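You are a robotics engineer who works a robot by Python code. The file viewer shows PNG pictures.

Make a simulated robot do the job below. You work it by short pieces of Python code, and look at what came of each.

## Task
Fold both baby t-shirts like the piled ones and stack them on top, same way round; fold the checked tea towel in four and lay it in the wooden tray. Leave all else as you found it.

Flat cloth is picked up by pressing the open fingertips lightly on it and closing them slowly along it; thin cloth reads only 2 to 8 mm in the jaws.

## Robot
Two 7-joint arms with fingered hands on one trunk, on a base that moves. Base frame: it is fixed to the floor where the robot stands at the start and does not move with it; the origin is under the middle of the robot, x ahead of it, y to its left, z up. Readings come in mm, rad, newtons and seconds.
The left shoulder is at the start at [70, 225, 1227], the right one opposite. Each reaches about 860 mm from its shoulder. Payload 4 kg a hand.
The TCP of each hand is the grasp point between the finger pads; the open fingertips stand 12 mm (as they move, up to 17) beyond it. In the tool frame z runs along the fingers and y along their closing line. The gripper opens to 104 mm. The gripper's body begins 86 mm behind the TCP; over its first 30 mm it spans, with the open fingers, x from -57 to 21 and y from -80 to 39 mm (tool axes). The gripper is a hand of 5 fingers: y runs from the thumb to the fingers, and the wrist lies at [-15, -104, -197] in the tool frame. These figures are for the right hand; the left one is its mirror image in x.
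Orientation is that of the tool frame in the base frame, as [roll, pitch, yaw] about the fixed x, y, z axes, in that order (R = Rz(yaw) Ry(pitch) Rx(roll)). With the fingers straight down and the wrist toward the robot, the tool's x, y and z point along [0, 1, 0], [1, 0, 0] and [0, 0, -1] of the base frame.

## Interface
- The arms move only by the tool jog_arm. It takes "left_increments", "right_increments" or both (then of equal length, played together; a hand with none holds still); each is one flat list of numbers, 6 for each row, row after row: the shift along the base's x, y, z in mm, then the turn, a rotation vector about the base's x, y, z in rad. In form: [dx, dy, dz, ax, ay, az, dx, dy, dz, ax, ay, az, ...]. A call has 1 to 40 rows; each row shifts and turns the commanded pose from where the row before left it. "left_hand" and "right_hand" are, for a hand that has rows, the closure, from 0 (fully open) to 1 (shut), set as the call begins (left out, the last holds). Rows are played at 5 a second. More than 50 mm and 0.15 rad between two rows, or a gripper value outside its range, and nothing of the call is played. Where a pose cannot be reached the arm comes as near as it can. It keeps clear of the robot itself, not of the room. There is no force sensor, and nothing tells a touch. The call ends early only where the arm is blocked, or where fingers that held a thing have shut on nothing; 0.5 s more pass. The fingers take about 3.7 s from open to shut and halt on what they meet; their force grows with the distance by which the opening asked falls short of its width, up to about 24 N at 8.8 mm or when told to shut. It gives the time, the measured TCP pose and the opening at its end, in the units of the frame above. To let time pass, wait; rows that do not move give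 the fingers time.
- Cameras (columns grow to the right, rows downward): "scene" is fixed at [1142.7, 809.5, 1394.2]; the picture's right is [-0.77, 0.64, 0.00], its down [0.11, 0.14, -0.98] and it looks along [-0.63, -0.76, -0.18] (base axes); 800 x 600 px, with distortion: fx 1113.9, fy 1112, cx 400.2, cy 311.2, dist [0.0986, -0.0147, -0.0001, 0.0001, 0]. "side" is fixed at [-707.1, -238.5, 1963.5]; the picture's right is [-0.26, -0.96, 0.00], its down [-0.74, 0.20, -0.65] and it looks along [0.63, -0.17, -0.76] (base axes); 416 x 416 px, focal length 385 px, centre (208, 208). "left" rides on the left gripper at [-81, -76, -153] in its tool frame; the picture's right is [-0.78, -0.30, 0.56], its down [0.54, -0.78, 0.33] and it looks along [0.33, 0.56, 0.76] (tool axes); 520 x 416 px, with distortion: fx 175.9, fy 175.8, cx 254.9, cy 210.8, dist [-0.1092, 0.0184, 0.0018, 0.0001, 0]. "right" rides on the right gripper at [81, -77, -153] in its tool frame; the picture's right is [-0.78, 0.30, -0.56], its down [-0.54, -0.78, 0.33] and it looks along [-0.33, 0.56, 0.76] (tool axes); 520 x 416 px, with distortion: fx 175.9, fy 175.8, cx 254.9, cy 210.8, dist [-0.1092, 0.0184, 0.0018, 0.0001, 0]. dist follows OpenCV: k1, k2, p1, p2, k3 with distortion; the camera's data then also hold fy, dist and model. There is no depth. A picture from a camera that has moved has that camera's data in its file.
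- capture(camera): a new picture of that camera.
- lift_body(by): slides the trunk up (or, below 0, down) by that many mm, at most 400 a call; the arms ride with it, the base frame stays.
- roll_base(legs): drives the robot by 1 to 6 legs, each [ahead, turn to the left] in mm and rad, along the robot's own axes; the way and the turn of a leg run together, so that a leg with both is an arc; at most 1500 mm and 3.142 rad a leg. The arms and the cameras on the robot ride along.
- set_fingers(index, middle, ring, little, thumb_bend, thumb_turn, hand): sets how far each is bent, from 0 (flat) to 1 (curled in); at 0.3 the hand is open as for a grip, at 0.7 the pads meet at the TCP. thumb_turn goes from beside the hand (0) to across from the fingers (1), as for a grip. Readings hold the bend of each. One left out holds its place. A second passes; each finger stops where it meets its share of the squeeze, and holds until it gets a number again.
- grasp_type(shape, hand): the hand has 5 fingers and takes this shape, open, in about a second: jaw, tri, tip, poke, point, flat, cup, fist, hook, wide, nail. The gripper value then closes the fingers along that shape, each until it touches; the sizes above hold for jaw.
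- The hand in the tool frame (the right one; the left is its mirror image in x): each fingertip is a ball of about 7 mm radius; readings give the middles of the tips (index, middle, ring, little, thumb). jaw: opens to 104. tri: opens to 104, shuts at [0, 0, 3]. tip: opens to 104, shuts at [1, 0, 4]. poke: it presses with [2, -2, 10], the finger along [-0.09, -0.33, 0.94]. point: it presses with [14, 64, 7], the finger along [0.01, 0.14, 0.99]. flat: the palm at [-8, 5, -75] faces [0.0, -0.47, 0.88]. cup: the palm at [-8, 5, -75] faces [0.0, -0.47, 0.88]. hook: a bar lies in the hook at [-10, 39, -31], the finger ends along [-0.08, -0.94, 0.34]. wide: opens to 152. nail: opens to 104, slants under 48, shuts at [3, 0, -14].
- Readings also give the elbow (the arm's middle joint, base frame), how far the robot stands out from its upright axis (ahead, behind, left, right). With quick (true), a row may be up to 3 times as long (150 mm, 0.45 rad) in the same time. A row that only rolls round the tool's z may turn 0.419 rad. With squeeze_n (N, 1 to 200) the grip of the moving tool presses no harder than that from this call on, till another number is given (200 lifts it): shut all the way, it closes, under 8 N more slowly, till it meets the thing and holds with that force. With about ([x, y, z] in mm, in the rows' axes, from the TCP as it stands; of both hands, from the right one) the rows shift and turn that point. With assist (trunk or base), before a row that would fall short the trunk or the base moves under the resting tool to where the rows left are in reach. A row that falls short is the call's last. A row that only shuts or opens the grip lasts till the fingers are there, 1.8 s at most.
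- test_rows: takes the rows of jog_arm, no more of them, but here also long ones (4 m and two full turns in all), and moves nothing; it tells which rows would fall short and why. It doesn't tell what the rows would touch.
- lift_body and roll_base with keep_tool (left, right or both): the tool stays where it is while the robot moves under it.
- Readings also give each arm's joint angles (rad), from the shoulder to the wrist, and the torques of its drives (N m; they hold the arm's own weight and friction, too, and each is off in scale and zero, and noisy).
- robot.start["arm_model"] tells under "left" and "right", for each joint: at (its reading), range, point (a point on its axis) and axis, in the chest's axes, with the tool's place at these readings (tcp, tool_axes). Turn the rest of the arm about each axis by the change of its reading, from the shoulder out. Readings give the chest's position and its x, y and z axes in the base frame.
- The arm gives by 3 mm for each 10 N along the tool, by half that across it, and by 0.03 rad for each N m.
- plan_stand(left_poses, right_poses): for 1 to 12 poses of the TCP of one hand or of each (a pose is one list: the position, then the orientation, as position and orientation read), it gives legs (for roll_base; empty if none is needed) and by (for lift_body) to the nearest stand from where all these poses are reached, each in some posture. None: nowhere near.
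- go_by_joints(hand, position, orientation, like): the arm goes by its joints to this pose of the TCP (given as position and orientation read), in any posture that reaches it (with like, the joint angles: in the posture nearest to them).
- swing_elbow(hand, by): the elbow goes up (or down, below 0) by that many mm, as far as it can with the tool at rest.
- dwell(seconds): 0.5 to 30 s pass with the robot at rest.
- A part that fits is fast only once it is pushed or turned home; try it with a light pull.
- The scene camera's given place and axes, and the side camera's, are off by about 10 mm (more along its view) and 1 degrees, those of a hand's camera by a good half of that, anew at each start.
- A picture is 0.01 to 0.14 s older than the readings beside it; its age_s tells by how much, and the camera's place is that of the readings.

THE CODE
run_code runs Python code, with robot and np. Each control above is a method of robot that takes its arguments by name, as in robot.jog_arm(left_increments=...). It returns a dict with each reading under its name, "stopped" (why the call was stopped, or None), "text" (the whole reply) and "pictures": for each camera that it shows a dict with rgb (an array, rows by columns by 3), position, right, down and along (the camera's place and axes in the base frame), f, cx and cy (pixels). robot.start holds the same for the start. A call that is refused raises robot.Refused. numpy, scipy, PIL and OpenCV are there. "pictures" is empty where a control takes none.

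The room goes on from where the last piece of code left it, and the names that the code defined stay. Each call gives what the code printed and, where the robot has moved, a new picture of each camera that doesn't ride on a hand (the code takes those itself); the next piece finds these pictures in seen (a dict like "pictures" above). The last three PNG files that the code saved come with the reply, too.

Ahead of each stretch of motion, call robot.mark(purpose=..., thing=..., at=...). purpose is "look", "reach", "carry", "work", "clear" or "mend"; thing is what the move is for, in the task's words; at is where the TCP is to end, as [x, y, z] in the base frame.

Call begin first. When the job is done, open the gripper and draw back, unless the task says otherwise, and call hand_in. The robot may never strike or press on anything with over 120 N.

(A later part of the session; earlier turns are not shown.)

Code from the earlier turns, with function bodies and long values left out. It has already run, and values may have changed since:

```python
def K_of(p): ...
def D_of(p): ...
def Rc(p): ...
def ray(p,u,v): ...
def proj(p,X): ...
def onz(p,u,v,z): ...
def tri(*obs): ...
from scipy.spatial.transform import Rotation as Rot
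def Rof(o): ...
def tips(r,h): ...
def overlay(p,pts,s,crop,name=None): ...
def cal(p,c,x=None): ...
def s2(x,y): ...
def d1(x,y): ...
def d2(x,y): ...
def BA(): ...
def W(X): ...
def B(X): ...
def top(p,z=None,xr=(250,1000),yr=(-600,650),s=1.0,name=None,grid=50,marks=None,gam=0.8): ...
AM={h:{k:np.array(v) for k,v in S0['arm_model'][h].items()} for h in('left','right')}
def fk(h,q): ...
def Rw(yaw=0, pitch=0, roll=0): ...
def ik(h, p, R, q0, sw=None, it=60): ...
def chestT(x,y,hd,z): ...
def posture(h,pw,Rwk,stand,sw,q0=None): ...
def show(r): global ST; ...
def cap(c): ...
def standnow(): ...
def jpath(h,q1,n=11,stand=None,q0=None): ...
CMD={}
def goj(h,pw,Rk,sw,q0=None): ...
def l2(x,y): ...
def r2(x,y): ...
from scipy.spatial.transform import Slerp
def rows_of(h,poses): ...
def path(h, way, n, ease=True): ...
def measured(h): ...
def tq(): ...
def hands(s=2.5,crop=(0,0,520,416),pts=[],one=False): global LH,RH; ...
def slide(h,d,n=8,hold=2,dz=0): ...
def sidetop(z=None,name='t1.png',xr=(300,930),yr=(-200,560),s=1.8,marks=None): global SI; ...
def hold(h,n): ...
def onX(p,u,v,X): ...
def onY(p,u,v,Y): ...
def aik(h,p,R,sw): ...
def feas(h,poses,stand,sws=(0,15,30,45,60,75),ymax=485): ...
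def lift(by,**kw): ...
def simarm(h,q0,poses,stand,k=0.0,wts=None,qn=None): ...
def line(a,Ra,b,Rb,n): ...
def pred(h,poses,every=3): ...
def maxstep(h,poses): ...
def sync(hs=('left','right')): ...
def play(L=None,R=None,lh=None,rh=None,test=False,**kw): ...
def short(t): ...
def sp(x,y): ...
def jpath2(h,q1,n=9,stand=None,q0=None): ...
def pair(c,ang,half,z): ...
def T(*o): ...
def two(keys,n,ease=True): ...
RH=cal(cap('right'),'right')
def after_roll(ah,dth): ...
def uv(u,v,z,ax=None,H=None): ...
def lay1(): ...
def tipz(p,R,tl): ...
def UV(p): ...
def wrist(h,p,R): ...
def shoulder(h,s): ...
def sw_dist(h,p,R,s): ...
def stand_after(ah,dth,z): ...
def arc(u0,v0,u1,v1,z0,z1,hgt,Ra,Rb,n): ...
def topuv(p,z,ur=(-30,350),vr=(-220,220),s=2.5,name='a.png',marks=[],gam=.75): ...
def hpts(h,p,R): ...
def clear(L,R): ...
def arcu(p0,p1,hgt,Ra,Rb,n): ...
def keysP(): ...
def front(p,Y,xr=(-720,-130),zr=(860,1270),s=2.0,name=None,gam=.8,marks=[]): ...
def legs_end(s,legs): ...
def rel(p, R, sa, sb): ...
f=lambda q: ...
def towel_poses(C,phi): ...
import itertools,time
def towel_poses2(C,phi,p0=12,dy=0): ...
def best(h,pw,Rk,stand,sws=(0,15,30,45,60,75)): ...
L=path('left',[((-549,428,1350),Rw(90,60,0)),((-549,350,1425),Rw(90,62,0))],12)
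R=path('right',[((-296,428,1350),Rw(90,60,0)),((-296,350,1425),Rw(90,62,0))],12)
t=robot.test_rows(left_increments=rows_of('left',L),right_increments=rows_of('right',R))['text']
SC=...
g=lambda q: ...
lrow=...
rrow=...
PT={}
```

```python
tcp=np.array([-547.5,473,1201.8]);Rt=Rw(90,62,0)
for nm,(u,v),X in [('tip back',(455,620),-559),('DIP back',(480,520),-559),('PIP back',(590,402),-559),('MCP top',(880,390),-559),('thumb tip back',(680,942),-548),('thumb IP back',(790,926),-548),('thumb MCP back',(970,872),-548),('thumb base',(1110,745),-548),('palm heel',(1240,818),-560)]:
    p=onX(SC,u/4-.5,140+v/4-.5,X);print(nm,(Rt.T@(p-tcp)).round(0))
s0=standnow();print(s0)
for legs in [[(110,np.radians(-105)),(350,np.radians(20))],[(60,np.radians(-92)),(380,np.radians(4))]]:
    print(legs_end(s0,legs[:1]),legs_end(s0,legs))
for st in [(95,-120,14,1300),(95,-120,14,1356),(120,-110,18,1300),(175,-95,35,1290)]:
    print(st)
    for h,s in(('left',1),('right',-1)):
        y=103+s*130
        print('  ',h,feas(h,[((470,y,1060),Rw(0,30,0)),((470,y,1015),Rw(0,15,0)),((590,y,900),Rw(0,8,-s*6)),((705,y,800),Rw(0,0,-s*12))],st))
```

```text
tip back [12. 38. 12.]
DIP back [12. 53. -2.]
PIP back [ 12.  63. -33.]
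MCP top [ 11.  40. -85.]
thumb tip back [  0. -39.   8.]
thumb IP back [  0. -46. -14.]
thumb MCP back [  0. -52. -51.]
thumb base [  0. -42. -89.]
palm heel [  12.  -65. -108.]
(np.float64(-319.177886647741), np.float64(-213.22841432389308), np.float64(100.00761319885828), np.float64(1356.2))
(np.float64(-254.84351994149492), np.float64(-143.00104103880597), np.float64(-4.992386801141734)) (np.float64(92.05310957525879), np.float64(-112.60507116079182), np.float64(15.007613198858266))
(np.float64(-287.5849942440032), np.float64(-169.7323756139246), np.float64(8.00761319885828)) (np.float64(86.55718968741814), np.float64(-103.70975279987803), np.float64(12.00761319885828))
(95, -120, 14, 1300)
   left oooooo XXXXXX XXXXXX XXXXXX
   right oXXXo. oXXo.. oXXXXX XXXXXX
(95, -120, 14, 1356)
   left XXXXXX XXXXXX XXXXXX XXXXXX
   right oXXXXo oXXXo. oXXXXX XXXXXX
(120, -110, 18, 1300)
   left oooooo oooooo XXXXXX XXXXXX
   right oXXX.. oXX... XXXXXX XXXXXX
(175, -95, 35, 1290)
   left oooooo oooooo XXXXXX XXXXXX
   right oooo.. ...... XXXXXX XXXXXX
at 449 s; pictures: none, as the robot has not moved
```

```python
def tp3(C,phi):
    e1=np.array([np.cos(np.radians(phi)),np.sin(np.radians(phi)),0]);e2=np.array([-e1[1],e1[0],0]);C=np.array([C[0],C[1],0.])
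    z=lambda k:np.array([0,0,k]);P={}
    P['drape']={h:[(C-e1*150+e2*s*130+z(1015),Rw(phi,20,0)),(C+e1*110+e2*s*130+z(800),Rw(phi,0,-s*10))] for h,s in(('left',1),('right',-1))}
    P['fold']={h:[(C+e2*150-e1*s*92+z(793),Rw(phi+90-s*8,1.5,-s*7)),(C-e1*s*92+z(900),Rw(phi+90-s*8,15,-s*12)),(C-e2*145-e1*s*92+z(803),Rw(phi+90-s*8,18,-s*14))] for h,s in(('left',1),('right',-1))}
    P['pick']={h:[(C+e1*116+e2*(-77+s*50)+z(796),Rw(phi-s*12,4,-s*16))] for h,s in(('left',1),('right',-1))}
    return P
for C,phi in [((700,112),-10),((695,115),-15)]:
  P=tp3(C,phi)
  for st in [(185,-30,15,1270),(185,-30,22,1270),(185,-30,22,1250),(185,-30,30,1270),(185,0,22,1270)]:
    print(C,phi,st)
    for k in P: print('   ',k,*[h[0]+' '+str([(lambda b:None if b is None else float(b[0]))(best(h,*x,st)) for x in P[k][h]])+str([sw_dist(h,*x,st) for x in P[k][h]]) for h in('left','right')])
```

```text
(700, 112) -10 (185, -30, 15, 1270)
    drape l [0.1, 0.63][266, 616] r [0.15, 0.86][279, 487]
    fold l [0.42, 0.14, 0.08][469, 432, 553] r [None, 0.76, 0.78][711, 598, 604]
    pick l [0.47][611] r [0.97][488]
(700, 112) -10 (185, -30, 22, 1270)
    drape l [0.18, 0.17][290, 641] r [0.08, 0.85][260, 464]
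    fold l [0.46, 0.18, 0.03][492, 453, 568] r [None, 0.92, 0.78][685, 572, 584]
    pick l [0.2][636] r [0.87][466]
(700, 112) -10 (185, -30, 22, 1250)
    drape l [0.16, 0.4][284, 633] r [0.06, 0.8][253, 452]
    fold l [0.41, 0.16, 0.04][480, 444, 556] r [None, 0.94, 0.78][677, 565, 573]
    pick l [0.27][627] r [0.82][454]
(700, 112) -10 (185, -30, 30, 1270)
    drape l [0.29, None][320, 671] r [0.01, 0.76][238, 440]
    fold l [0.45, 0.16, None][518, 476, 583] r [None, 1.01, 0.84][656, 545, 565]
    pick l [None][665] r [0.77][444]
(700, 112) -10 (185, 0, 22, 1270)
    drape l [0.15, 0.3][281, 638] r [None, 0.82][234, 456]
    fold l [0.41, 0.11, None][494, 467, 587] r [None, 0.95, 0.75][670, 565, 585]
    pick l [0.12][638] r [0.85][461]
(695, 115) -15 (185, -30, 15, 1270)
    drape l [0.18, 0.56][288, 624] r [0.1, 0.76][307, 474]
    fold l [0.49, 0.21, 0.14][470, 413, 525] r [None, 0.83, 0.85][703, 577, 576]
    pick l [0.47][611] r [0.9][472]
(695, 115) -15 (185, -30, 22, 1270)
    drape l [0.26, None][312, 650] r [0.15, 0.74][289, 451]
    fold l [0.48, 0.23, 0.12][493, 434, 539] r [None, 0.97, 0.9][677, 552, 557]
    pick l [0.2][636] r [0.8][450]
(695, 115) -15 (185, -30, 22, 1250)
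    drape l [0.24, 0.1][306, 642] r [0.14, 0.7][283, 439]
    fold l [0.48, 0.23, 0.1][481, 425, 527] r [None, 0.99, 0.89][669, 545, 545]
    pick l [0.27][627] r [0.75][438]
(695, 115) -15 (185, -30, 30, 1270)
    drape l [0.37, None][342, 680] r [0.11, 0.7][268, 427]
    fold l [0.51, 0.22, 0.05][520, 458, 554] r [None, 1.09, 0.95][648, 525, 538]
    pick l [None][665] r [0.71][429]
(695, 115) -15 (185, 0, 22, 1270)
    drape l [0.22, None][301, 647] r [0.09, 0.76][262, 442]
    fold l [0.44, 0.17, 0.05][494, 448, 558] r [None, 1.04, 0.87][663, 545, 558]
    pick l [0.12][638] r [0.77][444]
at 449 s; pictures: none, as the robot has not moved
```

```python
def hand_balls(h,p,R,op=41):
    k=op/2+7
    P=[(6,k,3,7),(-11,k,4,7),(-28,k,0,7),(-43,k,-16,7),(6,k*.7+22,-4,8),(-11,k*.7+22,-3,8),(-28,k*.7+21,-7,8),(-43,k*.7+13,-28,8),
       (6,k*.35+42,-33,9),(-11,k*.35+42,-33,9),(-28,k*.35+41,-36,9),(-43,k*.35+30,-48,9),(-45,30,-85,11),(8,30,-85,11),
       (0,-k,3,7),(0,-k*.8-11,-14,9),(0,-k*.5-25,-51,11),(0,-30,-89,14),(-15,-45,-110,25),(81,-77,-153,20)]
    P=np.array(P,float)
    if h=='left': P[:,0]*=-1
    return np.array(p)+P[:,:3]@R.T,P[:,3]
BOX={'pile':(np.array([405,310,782]),np.array([572,488,880])),'tray':(np.array([485,-282,782]),np.array([780,-90,822]))}
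def boxclear(h,p,R,name,op=41):
    c,rr=hand_balls(h,p,R,op);lo,hi=BOX[name]
    return float((np.linalg.norm(np.maximum(np.maximum(lo-c,c-hi),0),axis=1)-rr).min())
def foldposes(x):
    cx,cy,phi,bx,by,hd,cz,tl,tr=x
    e1=np.array([np.cos(np.radians(phi)),np.sin(np.radians(phi)),0]);e2=np.array([-e1[1],e1[0],0]);C=np.array([cx,cy,0.]);z=lambda k:np.array([0,0,k])
    P={}
    P['left']=[(C+e2*148-e1*92+z(793),Rw(phi+90-tl,1.5,-7)),(C-e1*92+z(900),Rw(phi+90-tl,12,-14)),(C-e2*145-e1*92+z(803),Rw(phi+90-tl,15,-15))]
    P['right']=[(C+e2*148+e1*92+z(793),Rw(phi+90-tr,2,9)),(C-e2*145+e1*92+z(803),Rw(phi+90,15,12))]
    return P,(bx,by,hd,cz)
def score(x,v=False):
    P,st=foldposes(x)
    m=[best('left',*P['left'][1],st,(25,45,65)),best('left',*P['left'][2],st,(45,60,75))]
    m=[-.1 if b is None else b[0] for b in m]
    d=sw_dist('right',*P['right'][0],st)
    cp=boxclear('left',*P['left'][0],'pile');ct=min(boxclear(h,*P[h][-1],'tray',30) for h in P)
    s=min(min(m)/.25,(640-d)/20,cp/14,ct/10)-0.012*(abs(x[7])+abs(x[8]))
    if v: print(np.round(x,1),m,d,round(cp),round(ct),round(s,2))
    return s
lo=np.array([560,80,-40,120,-200,10,1220,0,0]);hi=np.array([720,170,10,190,50,50,1360,20,20])
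rng=np.random.default_rng(0);t0=time.time()
for x0 in ([600,95,0,180,-100,35,1290,18,0],[690,120,-22,188,-60,28,1270,8,12]):
    x=np.array(x0,float);s=score(x);t1=time.time()
    while time.time()-t1<20:
        y=np.clip(x+(hi-lo)*rng.normal(size=9)*rng.choice([.03,.08,.15])*(rng.random(9)<.5),lo,hi);sy=score(y)
        if sy>=s: x,s=y,sy
    score(x,True)
```

```text
[ 560.    96.     3.8  188.2 -168.8   32.5 1239.5   12.     0. ] [np.float64(0.25), np.float64(0.19)] 623 10 7 0.54
[ 662.8  163.4  -40.   190.  -101.8   43.  1282.3    2.8   11.6] [np.float64(0.69), np.float64(0.69)] 584 40 34 2.59
at 449 s; pictures: none, as the robot has not moved
```

```python
def bestw(h,pw,Rk,stand,sws,ymax=470):
    c,Rc_=chestT(*stand);o=[-.1]
    for sw in sws:
        q,e=aik(h,Rc_.T@(np.array(pw,float)-c),Rc_.T@Rk,sw)
        if e>1: continue
        if (c+Rc_@fk(h,q)[2][3])[1]>ymax: continue
        o.append(float(np.minimum(q-AM[h]['range'][:,0],AM[h]['range'][:,1]-q).min()))
    return round(max(o),2)
def score2(x,v=False):
    P,st=foldposes(x[:9]);cx,cy,phi=x[:3]
    e1=np.array([np.cos(np.radians(phi)),np.sin(np.radians(phi)),0]);e2=np.array([-e1[1],e1[0],0]);C=np.array([cx,cy,0.]);z=lambda k:np.array([0,0,k])
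    sd=(st[0]-x[10]*np.cos(np.radians((st[2]+x[9])/2)),st[1]-x[10]*np.sin(np.radians((st[2]+x[9])/2)),x[9],st[3])
    m=[bestw('left',*P['left'][1],st,(25,50)),bestw('left',*P['left'][2],st,(45,70))]
    md=[bestw('left',C-e1*140+e2*130+z(1012),Rw(phi+5,15,0),sd,(20,45)),bestw('right',C-e1*140-e2*130+z(1012),Rw(phi+5,15,0),sd,(20,40))]
    d=[sw_dist('right',*P['right'][0],st),sw_dist('left',C+e1*110+e2*130+z(800),Rw(phi,2,-8),sd),sw_dist('left',C+e1*116-e2*27+z(796),Rw(phi-10,4,-14),st)]
    cp=min(boxclear('left',*P['left'][0],'pile'),boxclear('left',(P['left'][0][0]*.6+P['left'][2][0]*.4)+z(70),P['left'][1][1],'pile',0));ct=min(boxclear(h,*P[h][-1],'tray',30) for h in P)
    pc=np.array([572,310,0])-C;hem=np.hypot(max(-pc@e1-119,0),max(pc@e2-154,0))
    s=min(min(m)/.25,min(md)/.2,(645-max(d))/20,cp/14,ct/10,hem/35)-0.012*(abs(x[7])+abs(x[8]))
    if v: print(np.round(x,1),np.round(sd),m,md,d,round(cp),round(ct),round(hem),round(s,2))
    return s
lo=np.array([560,80,-42,120,-200,10,1220,0,0,-15,0]);hi=np.array([720,190,10,188,50,50,1360,20,20,45,120])
for x0 in ([670,140,-32,185,-90,36,1290,5,8,12,20],[665,155,-38,185,-100,36,1290,3,8,15,0]):
    x=np.array(x0,float);s=score2(x);t1=time.time()
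    while time.time()-t1<22:
        y=np.clip(x+(hi-lo)*rng.normal(size=11)*rng.choice([.02,.06,.12])*(rng.random(11)<.5),lo,hi);sy=score2(y)
        if sy>=s: x,s=y,sy
    score2(x,True)
```

```text
[ 661.4  141.6  -24.7  182.2   36.7   21.2 1291.5    0.9    0.    17.     0. ] [ 182.   37.   17. 1291.] [0.21, 0.19] [0.26, 0.15] [625, 628, 622] 14 13 33 0.74
[ 675.2  136.8  -26.5  185.9   50.    18.4 1284.1    0.     0.    11.6   10.3] [ 176.   47.   12. 1284.] [0.2, 0.18] [0.26, 0.14] [629, 626, 621] 29 11 51 0.7
at 449 s; pictures: none, as the robot has not moved
```

```python
from scipy.optimize import fsolve
PHI=-28;CT=np.array([672,143,0.])
e1=np.array([np.cos(np.radians(PHI)),np.sin(np.radians(PHI)),0]);e2=np.array([-e1[1],e1[0],0]);ez=np.array([0,0,1.])
tw=lambda a,b,z:CT+e1*a+e2*b+ez*z
s0=standnow();SD=(178,35,12,s0[3])
pre={'left':(tw(-125,130,1160),Rw(PHI+4,30,0)),'right':(tw(-125,-130,1160),Rw(PHI+4,30,0))}
now={h:rel(*pre[h],SD,s0) for h in pre}
for h in now: print(h,now[h][0].round(0))
L=path('left',[now['left']],14);R=path('right',[now['right']],14)
print(maxstep('left',L),maxstep('right',R),[round(float(np.linalg.norm(a[0]-b[0]))) for a,b in zip(L,R)],clear(L,R).min())
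pred('left',L,5);pred('right',R,5)
def seg(p0,way,n):
    old=CMD['left'];CMD['left']=p0;o=path('left',way,n);CMD['left']=old;return o
for h,X,s in(('left',L,1),('right',R,-1)):
    q=simarm(h,ST[h+'_joint angles'],X,s0)[-1][0]
    st=SD[:3]+(1286,)
    D=seg((pre[h][0]-ez*70,pre[h][1]),[(tw(-122,s*130,1010),Rw(PHI+3,20,0)),(tw(10,s*130,900),Rw(PHI+2,10,-s*4)),(tw(112,s*130,802),Rw(PHI,2,-s*8))],15)
    o=simarm(h,q,D,st)
    for i in (0,3,6,9,12,14): print(h,i,D[i][0].round(0),o[i][1].round(0),o[i][0].round(2))
```

```text
left [-585.  241. 1160.]
right [-360.  111. 1160.]
(np.float64(25.7), np.float64(0.064)) (np.float64(32.2), np.float64(0.064)) [252, 251, 249, 248, 248, 247, 248, 249, 250, 252, 254, 256, 258, 260] 18.0
    left 4 [-561.  315. 1339.] E [-807.  -48. 1194.] [ 0.76  0.79 -0.51  2.33  0.33 -1.05  0.75]
    left 9 [-576.  267. 1224.] E [-854. -142. 1225.] [ 0.51  1.1  -0.51  2.34  0.62 -0.73  0.64]
    left 13 [-585.  241. 1160.] E [-867. -170. 1254.] [ 0.45  1.23 -0.61  2.29  0.8  -0.56  0.48]
    right 4 [-317.  272. 1339.] E [-104.  200. 1228.] [ 1.14  0.23 -1.15  2.38 -0.52 -2.25  0.94]
    right 9 [-344.  169. 1224.] E [-193.  162. 1180.] [ 1.   -0.05 -1.44  2.3  -0.78 -2.7   1.03]
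    right 13 [-360.  111. 1160.] E [-221.  115. 1136.] [ 0.82 -0.15 -1.54  2.18 -0.86 -2.81  1.15]
left 0 [ 623.  316. 1073.] [ 205.  582. 1177.] [ 0.45  1.21 -0.64  2.27  0.8  -0.57  0.46]
left 3 [ 626.  315. 1005.] [ 225.  570. 1151.] [ 0.48  1.11 -0.76  2.16  0.82 -0.66  0.34]
left 6 [683. 284. 944.] [ 291.  529. 1102.] [ 0.61  0.83 -0.89  1.87  0.86 -0.74  0.21]
left 9 [758. 244. 883.] [ 373.  463. 1081.] [ 0.76  0.53 -1.    1.43  0.96 -0.75  0.03]
left 12 [810. 217. 827.] [ 432.  390. 1085.] [ 0.87  0.26 -1.04  0.92  1.16 -0.7  -0.27]
left 14 [832. 205. 802.] [ 465.  333. 1099.] [ 0.94  0.07 -1.    0.53  1.31 -0.69 -0.55]
right 0 [ 501.   87. 1073.] [ 496.  -63. 1048.] [ 0.75 -0.13 -1.53  2.18 -0.85 -2.76  1.19]
right 3 [ 504.   85. 1005.] [ 445. -110.  999.] [ 0.5  -0.02 -1.43  2.14 -0.76 -2.54  1.37]
right 6 [561.  55. 944.] [ 427. -186.  984.] [ 0.38  0.19 -1.23  2.13 -0.58 -2.22  1.5 ]
right 9 [636.  15. 883.] [ 425. -247.  993.] [ 0.33  0.37 -1.01  2.01 -0.34 -1.86  1.57]
right 12 [688. -13. 827.] [ 426. -270. 1000.] [ 0.33  0.44 -0.91  1.82 -0.2  -1.58  1.62]
right 14 [710. -24. 802.] [ 429. -274. 1003.] [ 0.33  0.45 -0.88  1.71 -0.14 -1.45  1.62]
at 449 s; pictures: none, as the robot has not moved
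```

```python
PHI=2;CT=np.array([575,90,0.])
e1=np.array([np.cos(np.radians(PHI)),np.sin(np.radians(PHI)),0]);e2=np.array([-e1[1],e1[0],0])
s0=standnow();SD=(70,-150,14,s0[3])
pre={'left':(tw(-135,130,1180),Rw(PHI+3,35,0)),'right':(tw(-135,-130,1180),Rw(PHI+10,35,0))}
now={h:rel(*pre[h],SD,s0) for h in pre}
for h in now: print(h,now[h][0].round(0))
L=path('left',[now['left']],12);R=path('right',[now['right']],12)
print(maxstep('left',L),maxstep('right',R),[round(float(np.linalg.norm(a[0]-b[0]))) for a,b in zip(L,R)],clear(L,R).min())
pred('left',L,4);pred('right',R,4)
for h,X,s in(('left',L,1),('right',R,-1)):
    q=simarm(h,ST[h+'_joint angles'],X,s0)[-1][0]
    st=SD[:3]+(1276,)
    D=seg((pre[h][0]-ez*80,pre[h][1]),[(tw(-130,s*130,1010),Rw(PHI+5-s*3,22,0)),(tw(5,s*130,900),Rw(PHI-s*4,12,-s*5)),(tw(110,s*130,805),Rw(PHI-s*8,2,-s*12))],15)
    o=simarm(h,q,D,st)
    for i in (0,3,6,9,12,14): print(h,i,D[i][0].round(0),o[i][1].round(0),o[i][0].round(2),sw_dist(h,*D[i],st))
```

```text
left [-658.  177. 1180.]
right [-398.  168. 1180.]
(np.float64(33.1), np.float64(0.049)) (np.float64(33.4), np.float64(0.051)) [253, 254, 254, 255, 256, 256, 257, 258, 259, 259, 260, 260] 25.0
    left 3 [-581.  299. 1352.] E [-800.  -45. 1186.] [ 0.74  0.75 -0.48  2.41  0.18 -1.22  0.82]
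    left 7 [-626.  228. 1253.] E [-849. -179. 1208.] [ 0.24  1.09 -0.24  2.57  0.23 -1.05  0.98]
    left 11 [-658.  177. 1180.] E [-854. -270. 1251.] [-0.48  1.22  0.23  2.59  0.17 -0.83  1.08]
    right 3 [-326.  296. 1352.] E [ -64.  194. 1224.] [ 1.11  0.35 -1.05  2.41 -0.34 -1.98  0.95]
    right 7 [-368.  222. 1253.] E [-113.  169. 1171.] [ 0.95  0.19 -1.29  2.45 -0.48 -2.16  1.03]
    right 11 [-398.  168. 1180.] E [-138.  135. 1131.] [ 0.81  0.1  -1.45  2.4  -0.55 -2.21  1.12]
left 0 [ 436.  215. 1082.] [ -20.  382. 1173.] [-0.45  1.24  0.16  2.57  0.16 -0.83  1.09] 220
left 3 [ 441.  215. 1010.] [   9.  388. 1165.] [-0.17  1.25 -0.23  2.44  0.23 -0.85  1.03] 259
left 6 [502. 218. 947.] [  64.  370. 1109.] [ 0.19  1.05 -0.54  2.12  0.46 -0.79  0.73] 350
left 9 [592. 221. 886.] [ 155.  341. 1079.] [ 0.53  0.81 -0.76  1.64  0.76 -0.72  0.37] 466
left 12 [653. 223. 830.] [ 235.  300. 1075.] [ 0.73  0.59 -0.88  1.13  1.11 -0.68 -0.03] 562
left 14 [680. 224. 805.] [ 279.  265. 1079.] [ 0.83  0.44 -0.87  0.8   1.29 -0.7  -0.3 ] 605
right 0 [ 445.  -45. 1082.] [ 423. -315. 1042.] [ 0.78  0.12 -1.45  2.39 -0.53 -2.18  1.15] 274
right 3 [ 450.  -44. 1010.] [ 397. -344. 1016.] [ 0.65  0.19 -1.39  2.28 -0.4  -2.05  1.24] 304
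right 6 [511. -42. 947.] [ 393. -383. 1015.] [ 0.6   0.3  -1.27  2.09 -0.25 -1.75  1.34] 356
right 9 [601. -39. 886.] [ 405. -393. 1027.] [ 0.64  0.34 -1.15  1.77 -0.05 -1.39  1.33] 438
right 12 [663. -37. 830.] [ 418. -383. 1037.] [ 0.69  0.32 -1.1   1.43  0.15 -1.06  1.23] 510
right 14 [689. -36. 805.] [ 426. -369. 1043.] [ 0.73  0.28 -1.1   1.23  0.27 -0.9   1.15] 546
at 449 s; pictures: none, as the robot has not moved
```

```python
SD=(62,-150,14,s0[3])
pre={'left':(tw(-125,130,1105),Rw(PHI+3,18,0)),'right':(tw(-125,-130,1105),Rw(PHI+8,22,0))}
now={h:rel(*pre[h],SD,s0) for h in pre}
for h in now: print(h,now[h][0].round(0))
def via(h,k=0.55,dz=0):
    p=CMD[h][0]*(1-k)+now[h][0]*k+[0,42,dz]
    return (p,Slerp([0,1],Rot.from_matrix([CMD[h][1],now[h][1]]))([k*.75]).as_matrix()[0],k)
L=path('left',[via('left'),now['left']+(1,)],13);R=path('right',[via('right'),now['right']+(1,)],13)
print(maxstep('left',L),maxstep('right',R),[round(float(np.linalg.norm(a[0]-b[0]))) for a,b in zip(L,R)],clear(L,R).min())
pred('left',L,3);pred('right',R,3)
print(robot.test_rows(left_increments=rows_of('left',L),right_increments=rows_of('right',R))['text'][:600])
for h in now: print(h,feas(h,[now[h]],s0,sws=(-15,0,15,30,45,60,75)),best(h,*now[h],s0))
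```

```text
left [-657.  195. 1105.]
right [-397.  186. 1105.]
(np.float64(36.3), np.float64(0.094)) (np.float64(36.6), np.float64(0.086)) [253, 254, 254, 255, 255, 256, 257, 257, 258, 259, 259, 260, 260] 24.0
    left 2 [-569.  344. 1366.] E [-778.  -10. 1187.] [ 0.83  0.65 -0.55  2.26  0.12 -1.16  0.79]
    left 5 [-598.  318. 1280.] E [-806.  -75. 1173.] [ 0.61  0.8  -0.5   2.32  0.17 -1.1   0.83]
    left 8 [-628.  273. 1190.] E [-836. -140. 1190.] [ 0.41  0.99 -0.46  2.36  0.31 -1.07  0.87]
    left 11 [-652.  210. 1120.] E [-860. -197. 1235.] [ 0.18  1.2  -0.41  2.41  0.41 -1.01  0.95]
    left 12 [-657.  195. 1105.] E [-865. -207. 1248.] [ 0.12  1.25 -0.39  2.42  0.42 -0.98  0.97]
    right 2 [-315.  343. 1366.] E [ -39.  192. 1229.] [ 1.11  0.43 -1.    2.31 -0.32 -1.82  0.98]
    right 5 [-342.  315. 1280.] E [ -56.  174. 1187.] [ 0.98  0.37 -1.12  2.32 -0.39 -1.88  1.05]
    right 8 [-370.  266. 1190.] E [ -80.  146. 1144.] [ 0.83  0.28 -1.21  2.31 -0.38 -1.96  1.11]
    right 11 [-393.  201. 1120.] E [-102.  111. 1107.] [ 0.69  0.2  -1.3   2.29 -0.38 -2.04  1.17]
    right 12 [-397.  186. 1105.] E [-106.  102. 1099.] [ 0.65  0.18 -1.32  2.29 -0.38 -2.05  1.19]
every row is in reach
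left fingertips at the last pose, as now bent (base frame): [[607.0, 313.0, 1102.0], [617.0, 325.0, 1103.0], [622.0, 343.0, 1106.0], [635.0, 353.0, 1117.0], [601.0, 326.0, 1099.0]]
right fingertips at the last pose, as now bent (base frame): [[423.0, 146.0, 1102.0], [410.0, 133.0, 1103.0], [394.0, 127.0, 1104.0], [385.0, 115.0, 1118.0], [411.0, 147.0, 1102.0]]
left ooooooo (np.float64(0.1), 75, 4)
right .oXXXo. (np.float64(0.23), 30, 4)
at 450 s; pictures: scene, side
```

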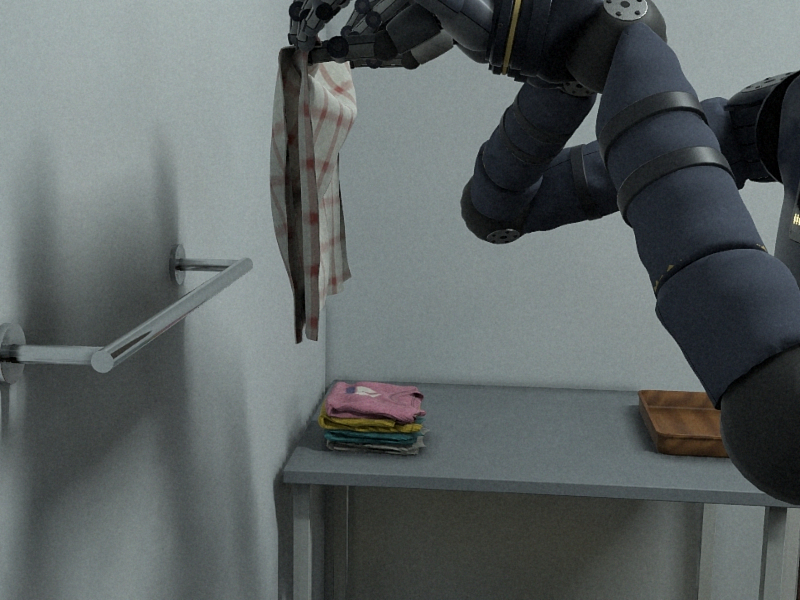

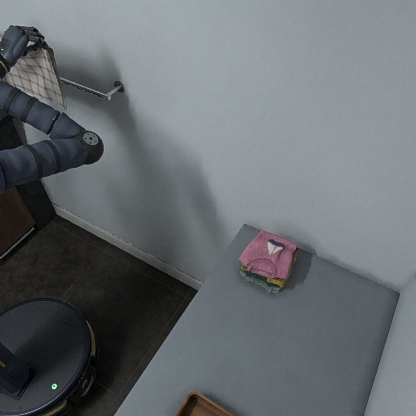

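```python
robot.mark(purpose='carry',thing='checked tea towel',at=B(L[-1][0]).tolist())
r=play(L,R)
SC=cal(cap('scene'),'scene');hands(2)
s0=standnow()
sol=fsolve(lambda x:np.array(legs_end(s0,[(120,x[0]),(x[1],x[2])]))-np.array(SD[:3]),[-1.8,320,.3]);LEGS=[[120,float(sol[0])],[float(sol[1]),float(sol[2])]];print(LEGS,legs_end(s0,LEGS[:1]))
```

```text
t 453.5 stopped None
left W [-656.9  195.4 1104.7] yaw/pitch/roll [90.9 17.9 -0.2] open 0.0 elbow [-866. -206. 1255.] q [ 0.13  1.27 -0.42  2.41  0.42 -0.96  0.99]
right W [-397.4  186.7 1103.9] yaw/pitch/roll [95.9 22.   0.1] open 0.0 elbow [-113.   59. 1070.] q [ 0.49  0.13 -1.21  2.28 -0.52 -1.97  1.02]
chest [-318.9 -212.5 1356.9] 100.0 base [-317.5 -214.6] 99.9
left err [ 0.3  0.6 -0.3] [-0.1 -0.2 -0.2] tipsW z [1101.9 1102.5 1105.3 1116.2 1099.6]
right err [-0.1  0.9 -1.1] [-0.   0.1 -0.1] tipsW z [1101.  1103.2 1104.1 1116.8 1101.2]
[[120, -2.0217872839142044], [309.78452905194433, 0.520671251812395]] (np.float64(-244.25795834532397), np.float64(-145.10266162414865), np.float64(-15.832265242643544))
at 454 s; pictures: scene, side, left.png, right.png
```

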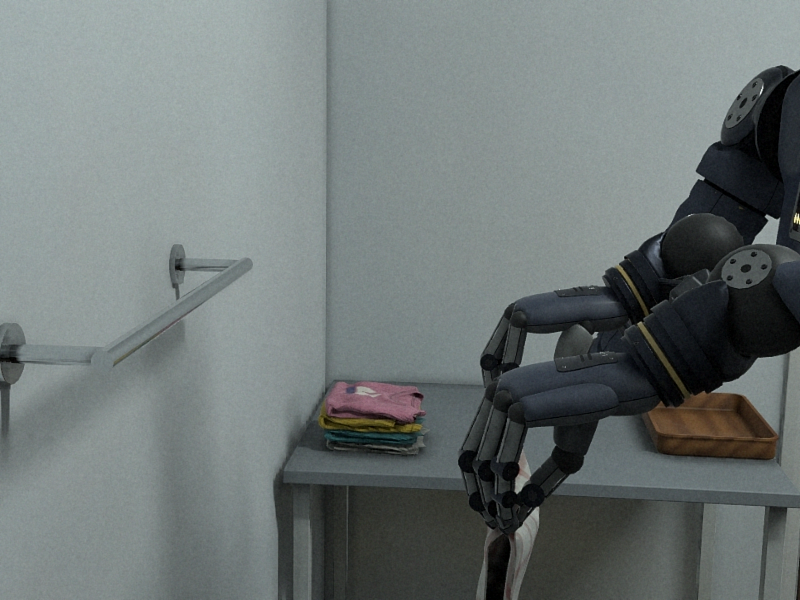

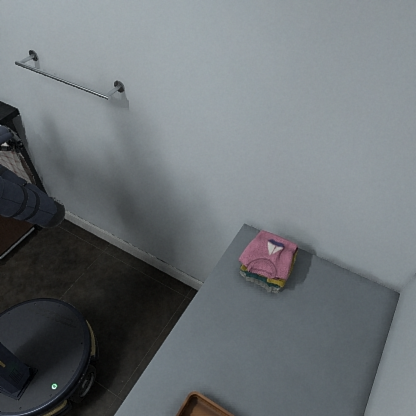

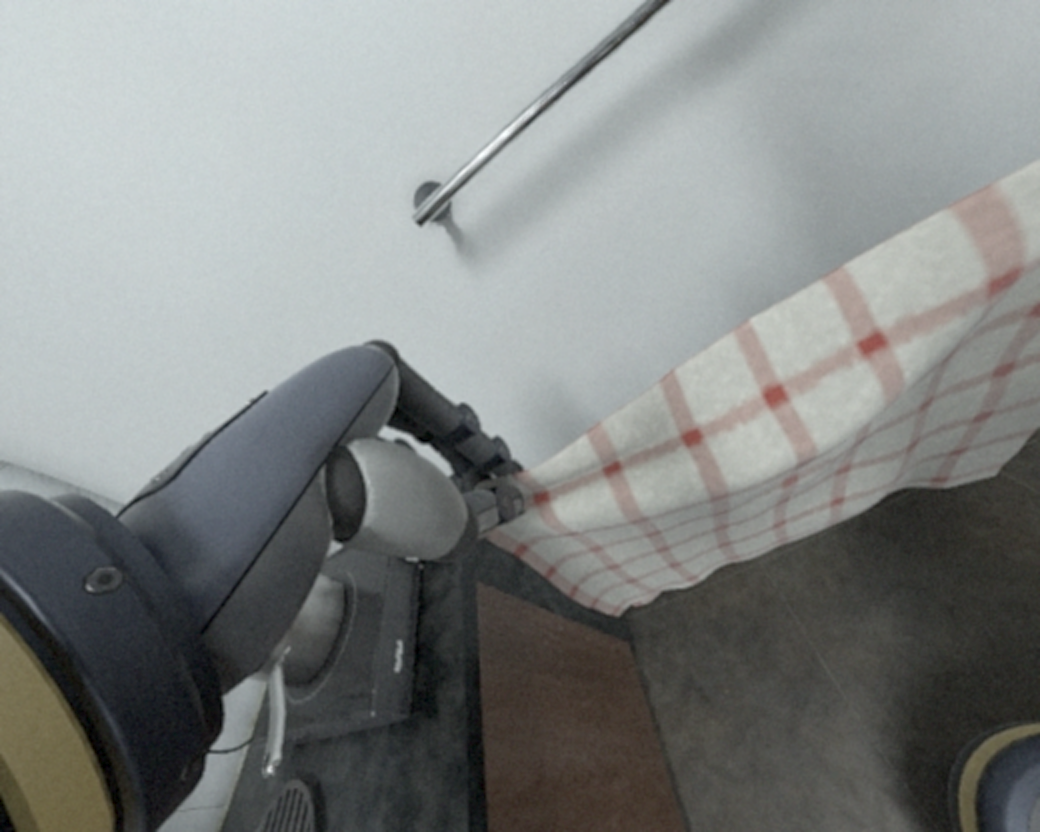

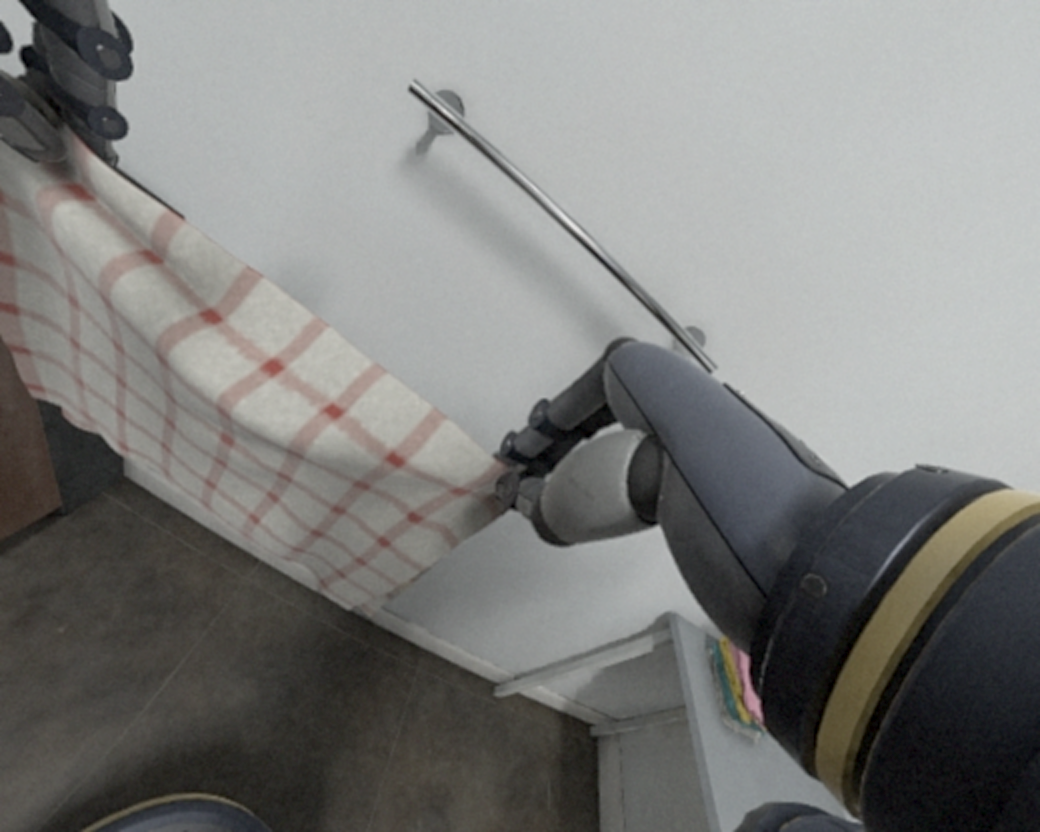

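```python
sol=fsolve(lambda x:np.array(legs_end(s0,[(45,x[0]),(x[1],x[2])]))-np.array(SD[:3]),[-1.8,320,.3]);LEGS=[[45,float(sol[0])],[float(sol[1]),float(sol[2])]];print(LEGS,legs_end(s0,LEGS[:1]))
robot.mark(purpose='carry',thing='checked tea towel',at=B(pre['left'][0]).tolist())
r=robot.roll_base(legs=LEGS);show(r);sync()
SC=cal(cap('scene'),'scene');hands(2)
```

```text
[[45, -1.802899570350355], [357.7999774250095, 0.30178353824854554]] (np.float64(-292.8883652628309), np.float64(-183.26274519961817), np.float64(-3.2909230681665065))
t 461.1 stopped None
left W [ 449.1  215.6 1103.8] yaw/pitch/roll [ 4.9 17.8 -0.2] open 0.0 elbow [  33.  395. 1254.] q [ 0.13  1.27 -0.42  2.41  0.42 -0.96  0.99]
right W [ 458.3  -43.7 1104.5] yaw/pitch/roll [ 9.9 22.   0.1] open 0.0 elbow [ 351. -336. 1070.] q [ 0.5   0.13 -1.21  2.28 -0.52 -1.97  1.02]
chest [  65.6 -149.8 1356.9] 14.0 base [  62.6 -151.5] 14.0
at 461 s; pictures: scene, side, left.png, right.png
```

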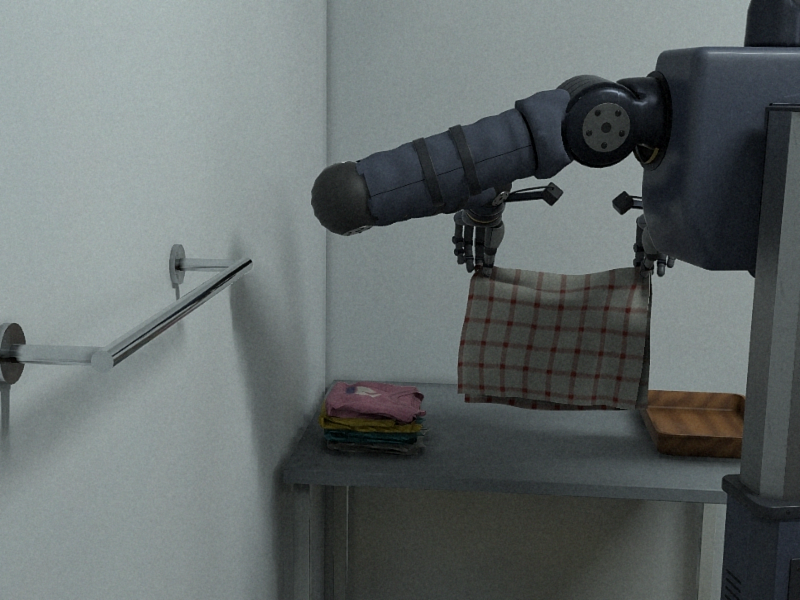

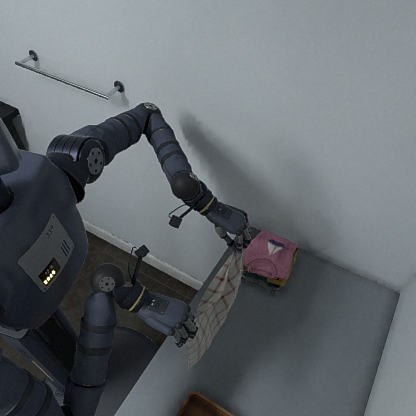

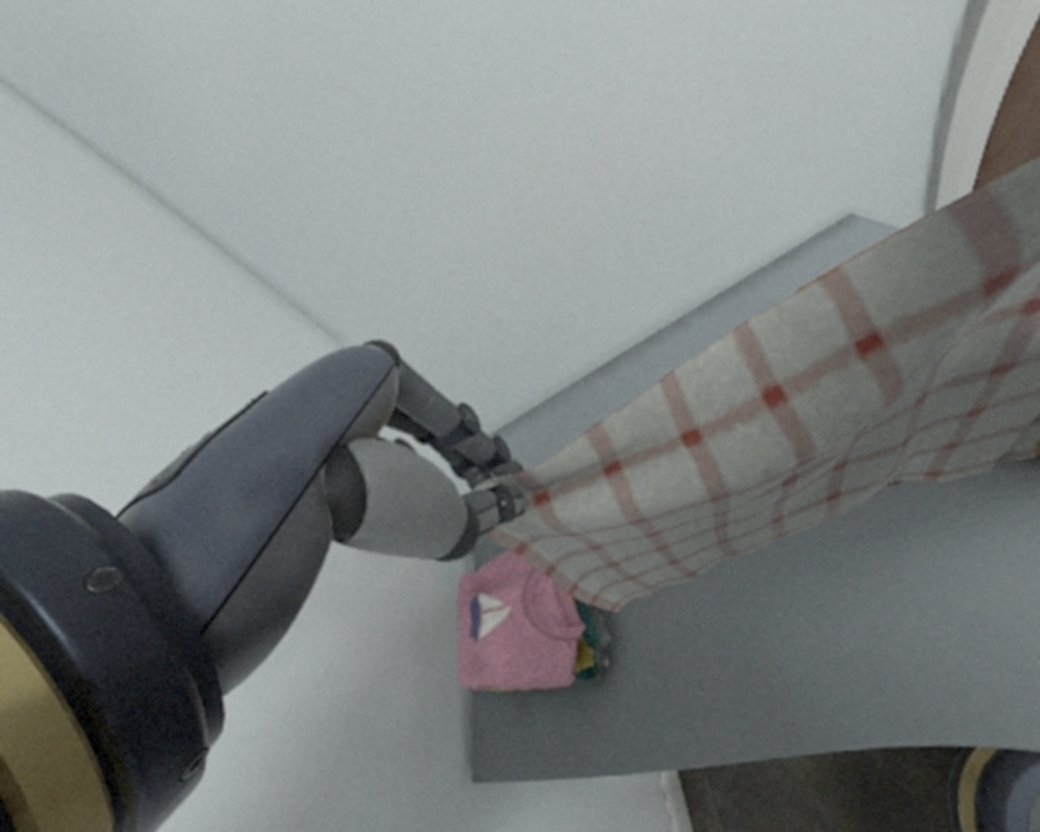

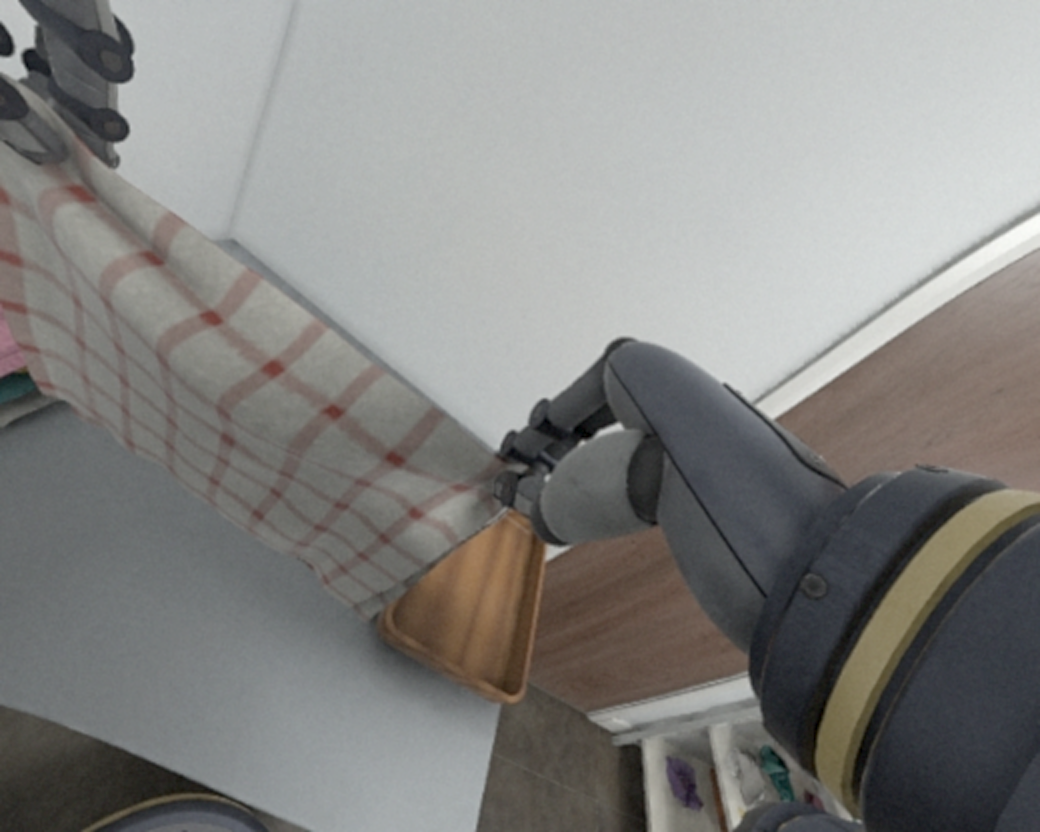

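```python
overlay(SC,[],5,(420,240,700,470),'scene.png')
for nm,(u,v) in dict(hemL=(458,392),hemLb=(464,402),hemR=(637,409),hemRb=(648,406),topL=(472,275),topR=(651,275),hemM=(550,401),hemMb=(550,409)).items(): print(nm,onX(SC,u,v,452))
top(RH,822,(420,820),(-320,20),2.5,'t1.png');top(LH,800,(350,650),(180,540),2.5,'t2.png');
```

```text
hemL [452.  254.4 889. ]
hemLb [452.  243.7 871.7]
hemR [452.  -47.4 871. ]
hemRb [452.  -65.3 877. ]
topL [ 452.   236.  1092.7]
topR [ 452.   -57.7 1100.6]
hemM [452.   98.  879.1]
hemMb [452.   97.4 865.1]
at 461 s; pictures: scene.png, t1.png, t2.png
```

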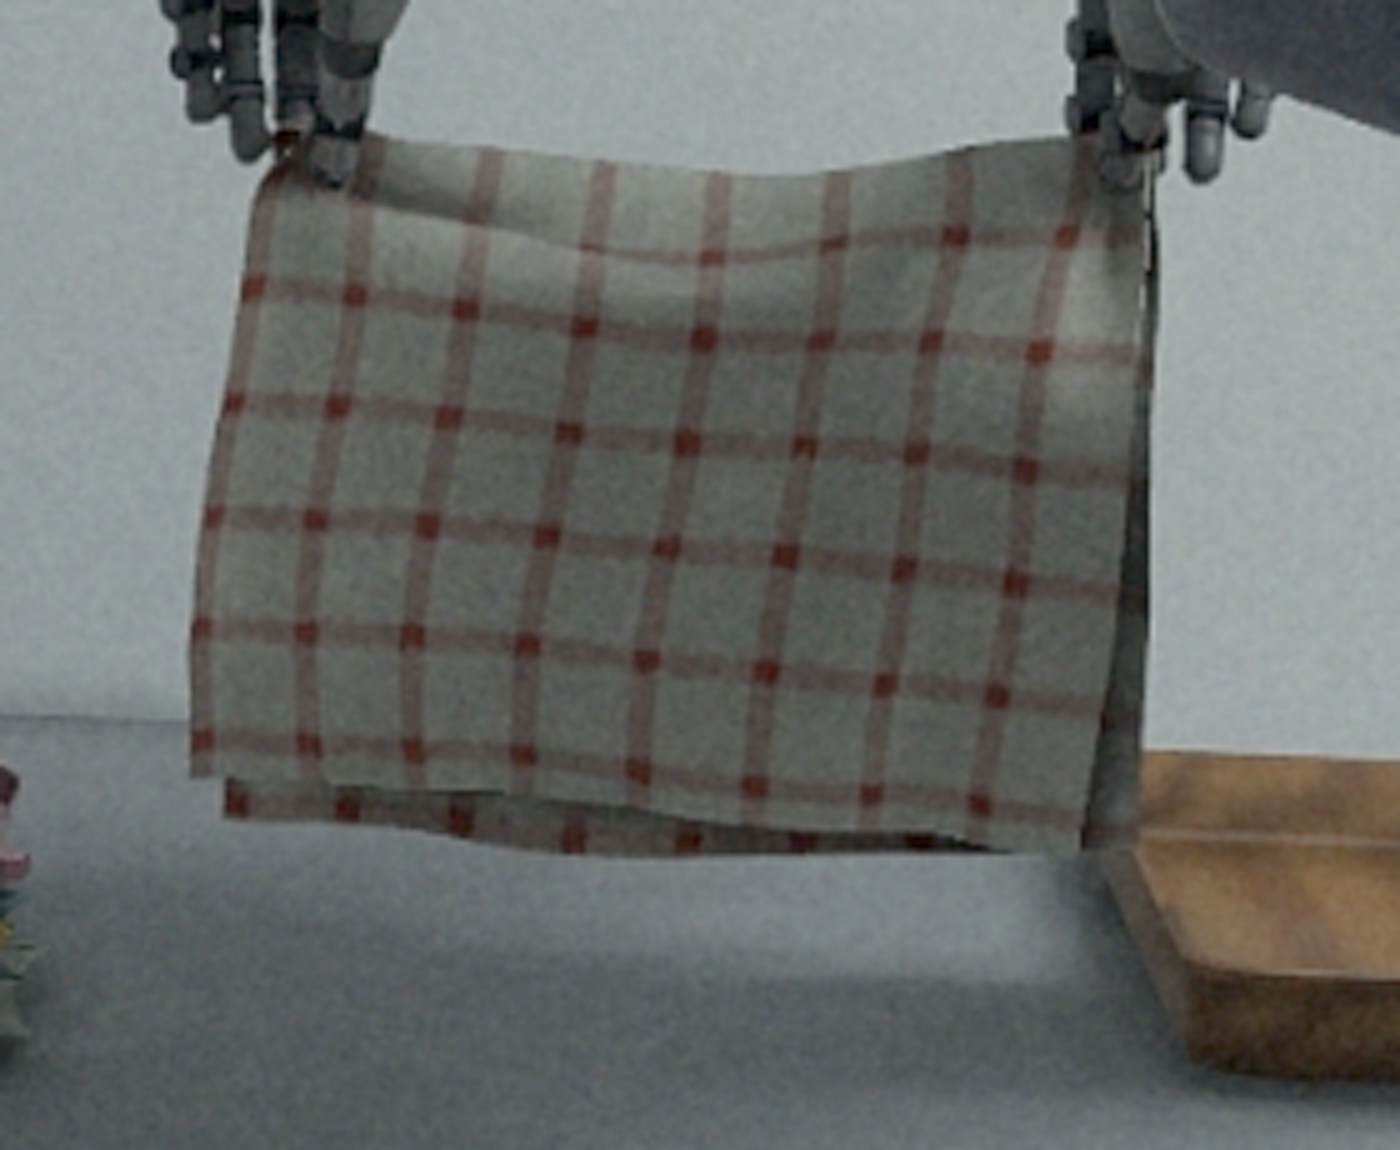

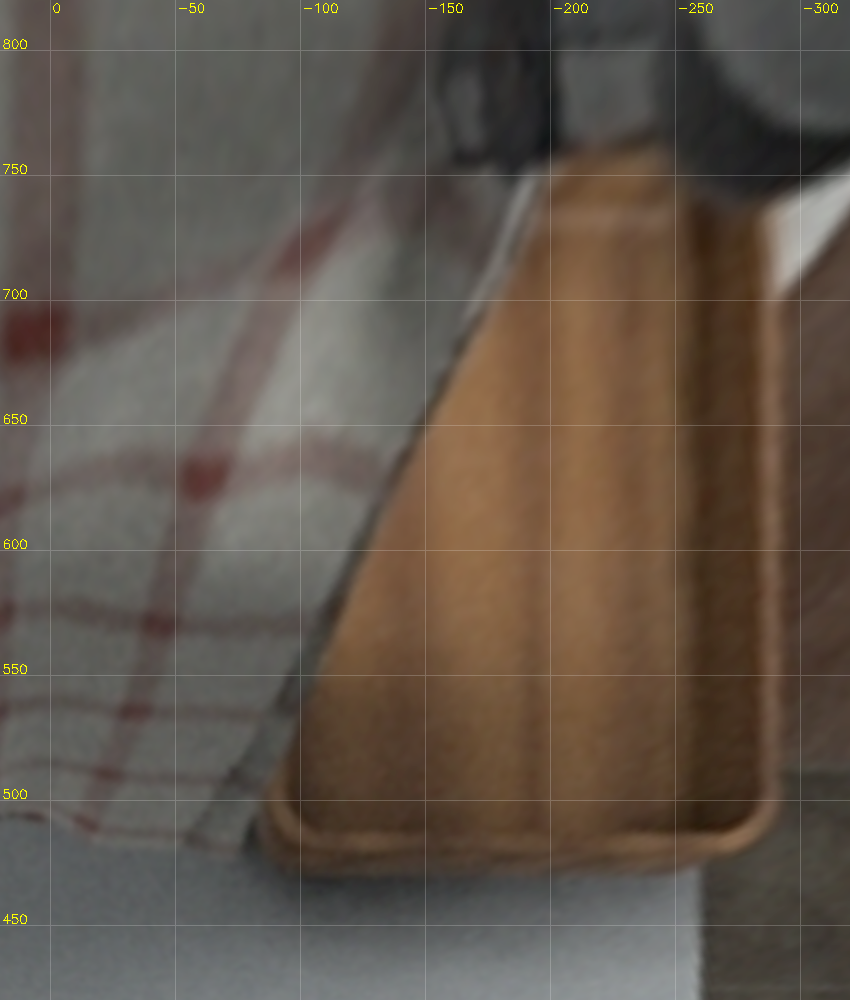

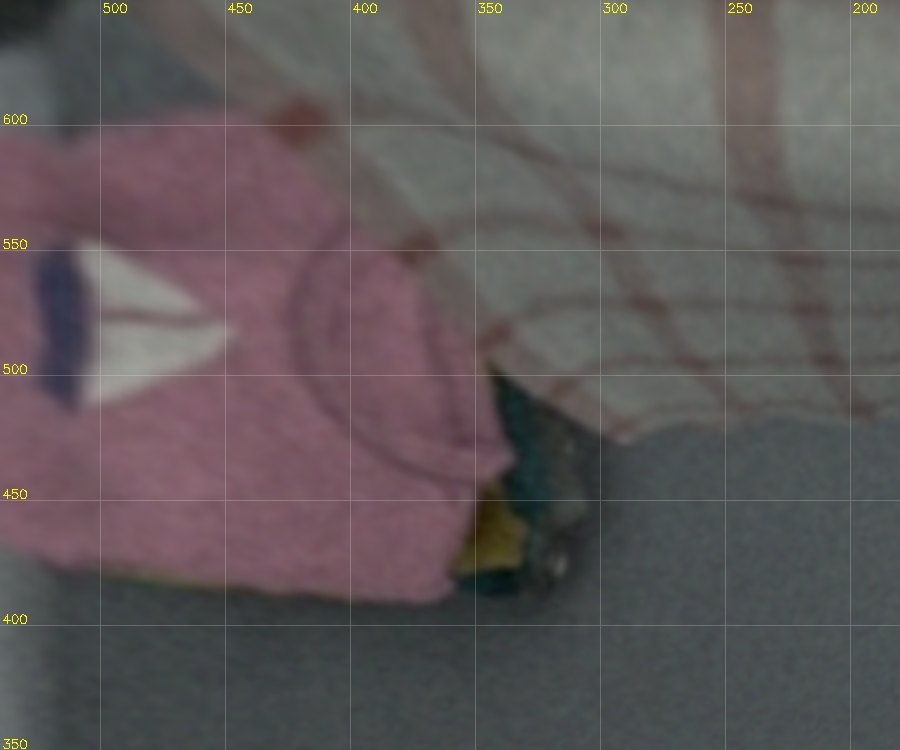

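```python
s0=standnow()
for st in [s0[:3]+(1276,),s0[:3]+(1240,),(180,-108,30,1276),(185,-112,24,1276),(180,-108,33,1276)]:
    print(np.round(st),[sw_dist('left',tw(a,130,z),Rw(-6,pt,-10),st) for a,z,pt in((108,803,4),(125,803,4),(125,803,10),(160,815,10),(160,815,20))])
c,Rc_=chestT(0,0,0,0);print(fk('left',ST['left_joint angles'])[2][1])
for x in ([590,94,2,183,-108,30,1276,14,0],[590,94,2,183,-108,34,1276,14,0],[590,94,2,183,-130,32,1260,14,0]): score(np.array(x,float),True)
for st in [(183,-108,30,1276),(183,-108,34,1276)]:
    print([best('left',p,Rw(78,pt,ro),st) for p,pt,ro in(((500,240,793),1.5,-7),((505,290,940),10,-12),((505,200,930),10,-12),((505,25,803),18,-14))],[sw_dist('right',np.array(p,float),Rw(90,pt,ro),st) for p,pt,ro in(((690,238,793),1.5,8),((690,290,940),10,10))])
```

```text
[  66. -150.   14. 1276.] [602, 616, 608, 631, 622]
[  66. -150.   14. 1240.] [585, 600, 591, 615, 605]
[ 180 -108   30 1276] [551, 564, 557, 579, 572]
[ 185 -112   24 1276] [527, 541, 534, 556, 550]
[ 180 -108   33 1276] [561, 575, 568, 590, 582]
[ 69.818 225.2     0.138]
[ 590.   94.    2.  183. -108.   30. 1276.   14.    0.] [np.float64(0.22), np.float64(0.12)] 622 7 -3 -0.45
[ 590.   94.    2.  183. -108.   34. 1276.   14.    0.] [np.float64(0.19), np.float64(0.12)] 608 7 -3 -0.45
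[ 590.   94.    2.  183. -130.   32. 1260.   14.    0.] [np.float64(0.25), np.float64(0.16)] 622 7 -3 -0.45
[(np.float64(0.46), 30, 6), (np.float64(0.35), 15, 6), (np.float64(0.31), 15, 2), (np.float64(0.21), 45, 2)] [620, 594]
[(np.float64(0.49), 30, 6), (np.float64(0.38), 15, 6), (np.float64(0.27), 15, 2), (np.float64(0.25), 60, 2)] [606, 578]
at 461 s; pictures: none, as the robot has not moved
```

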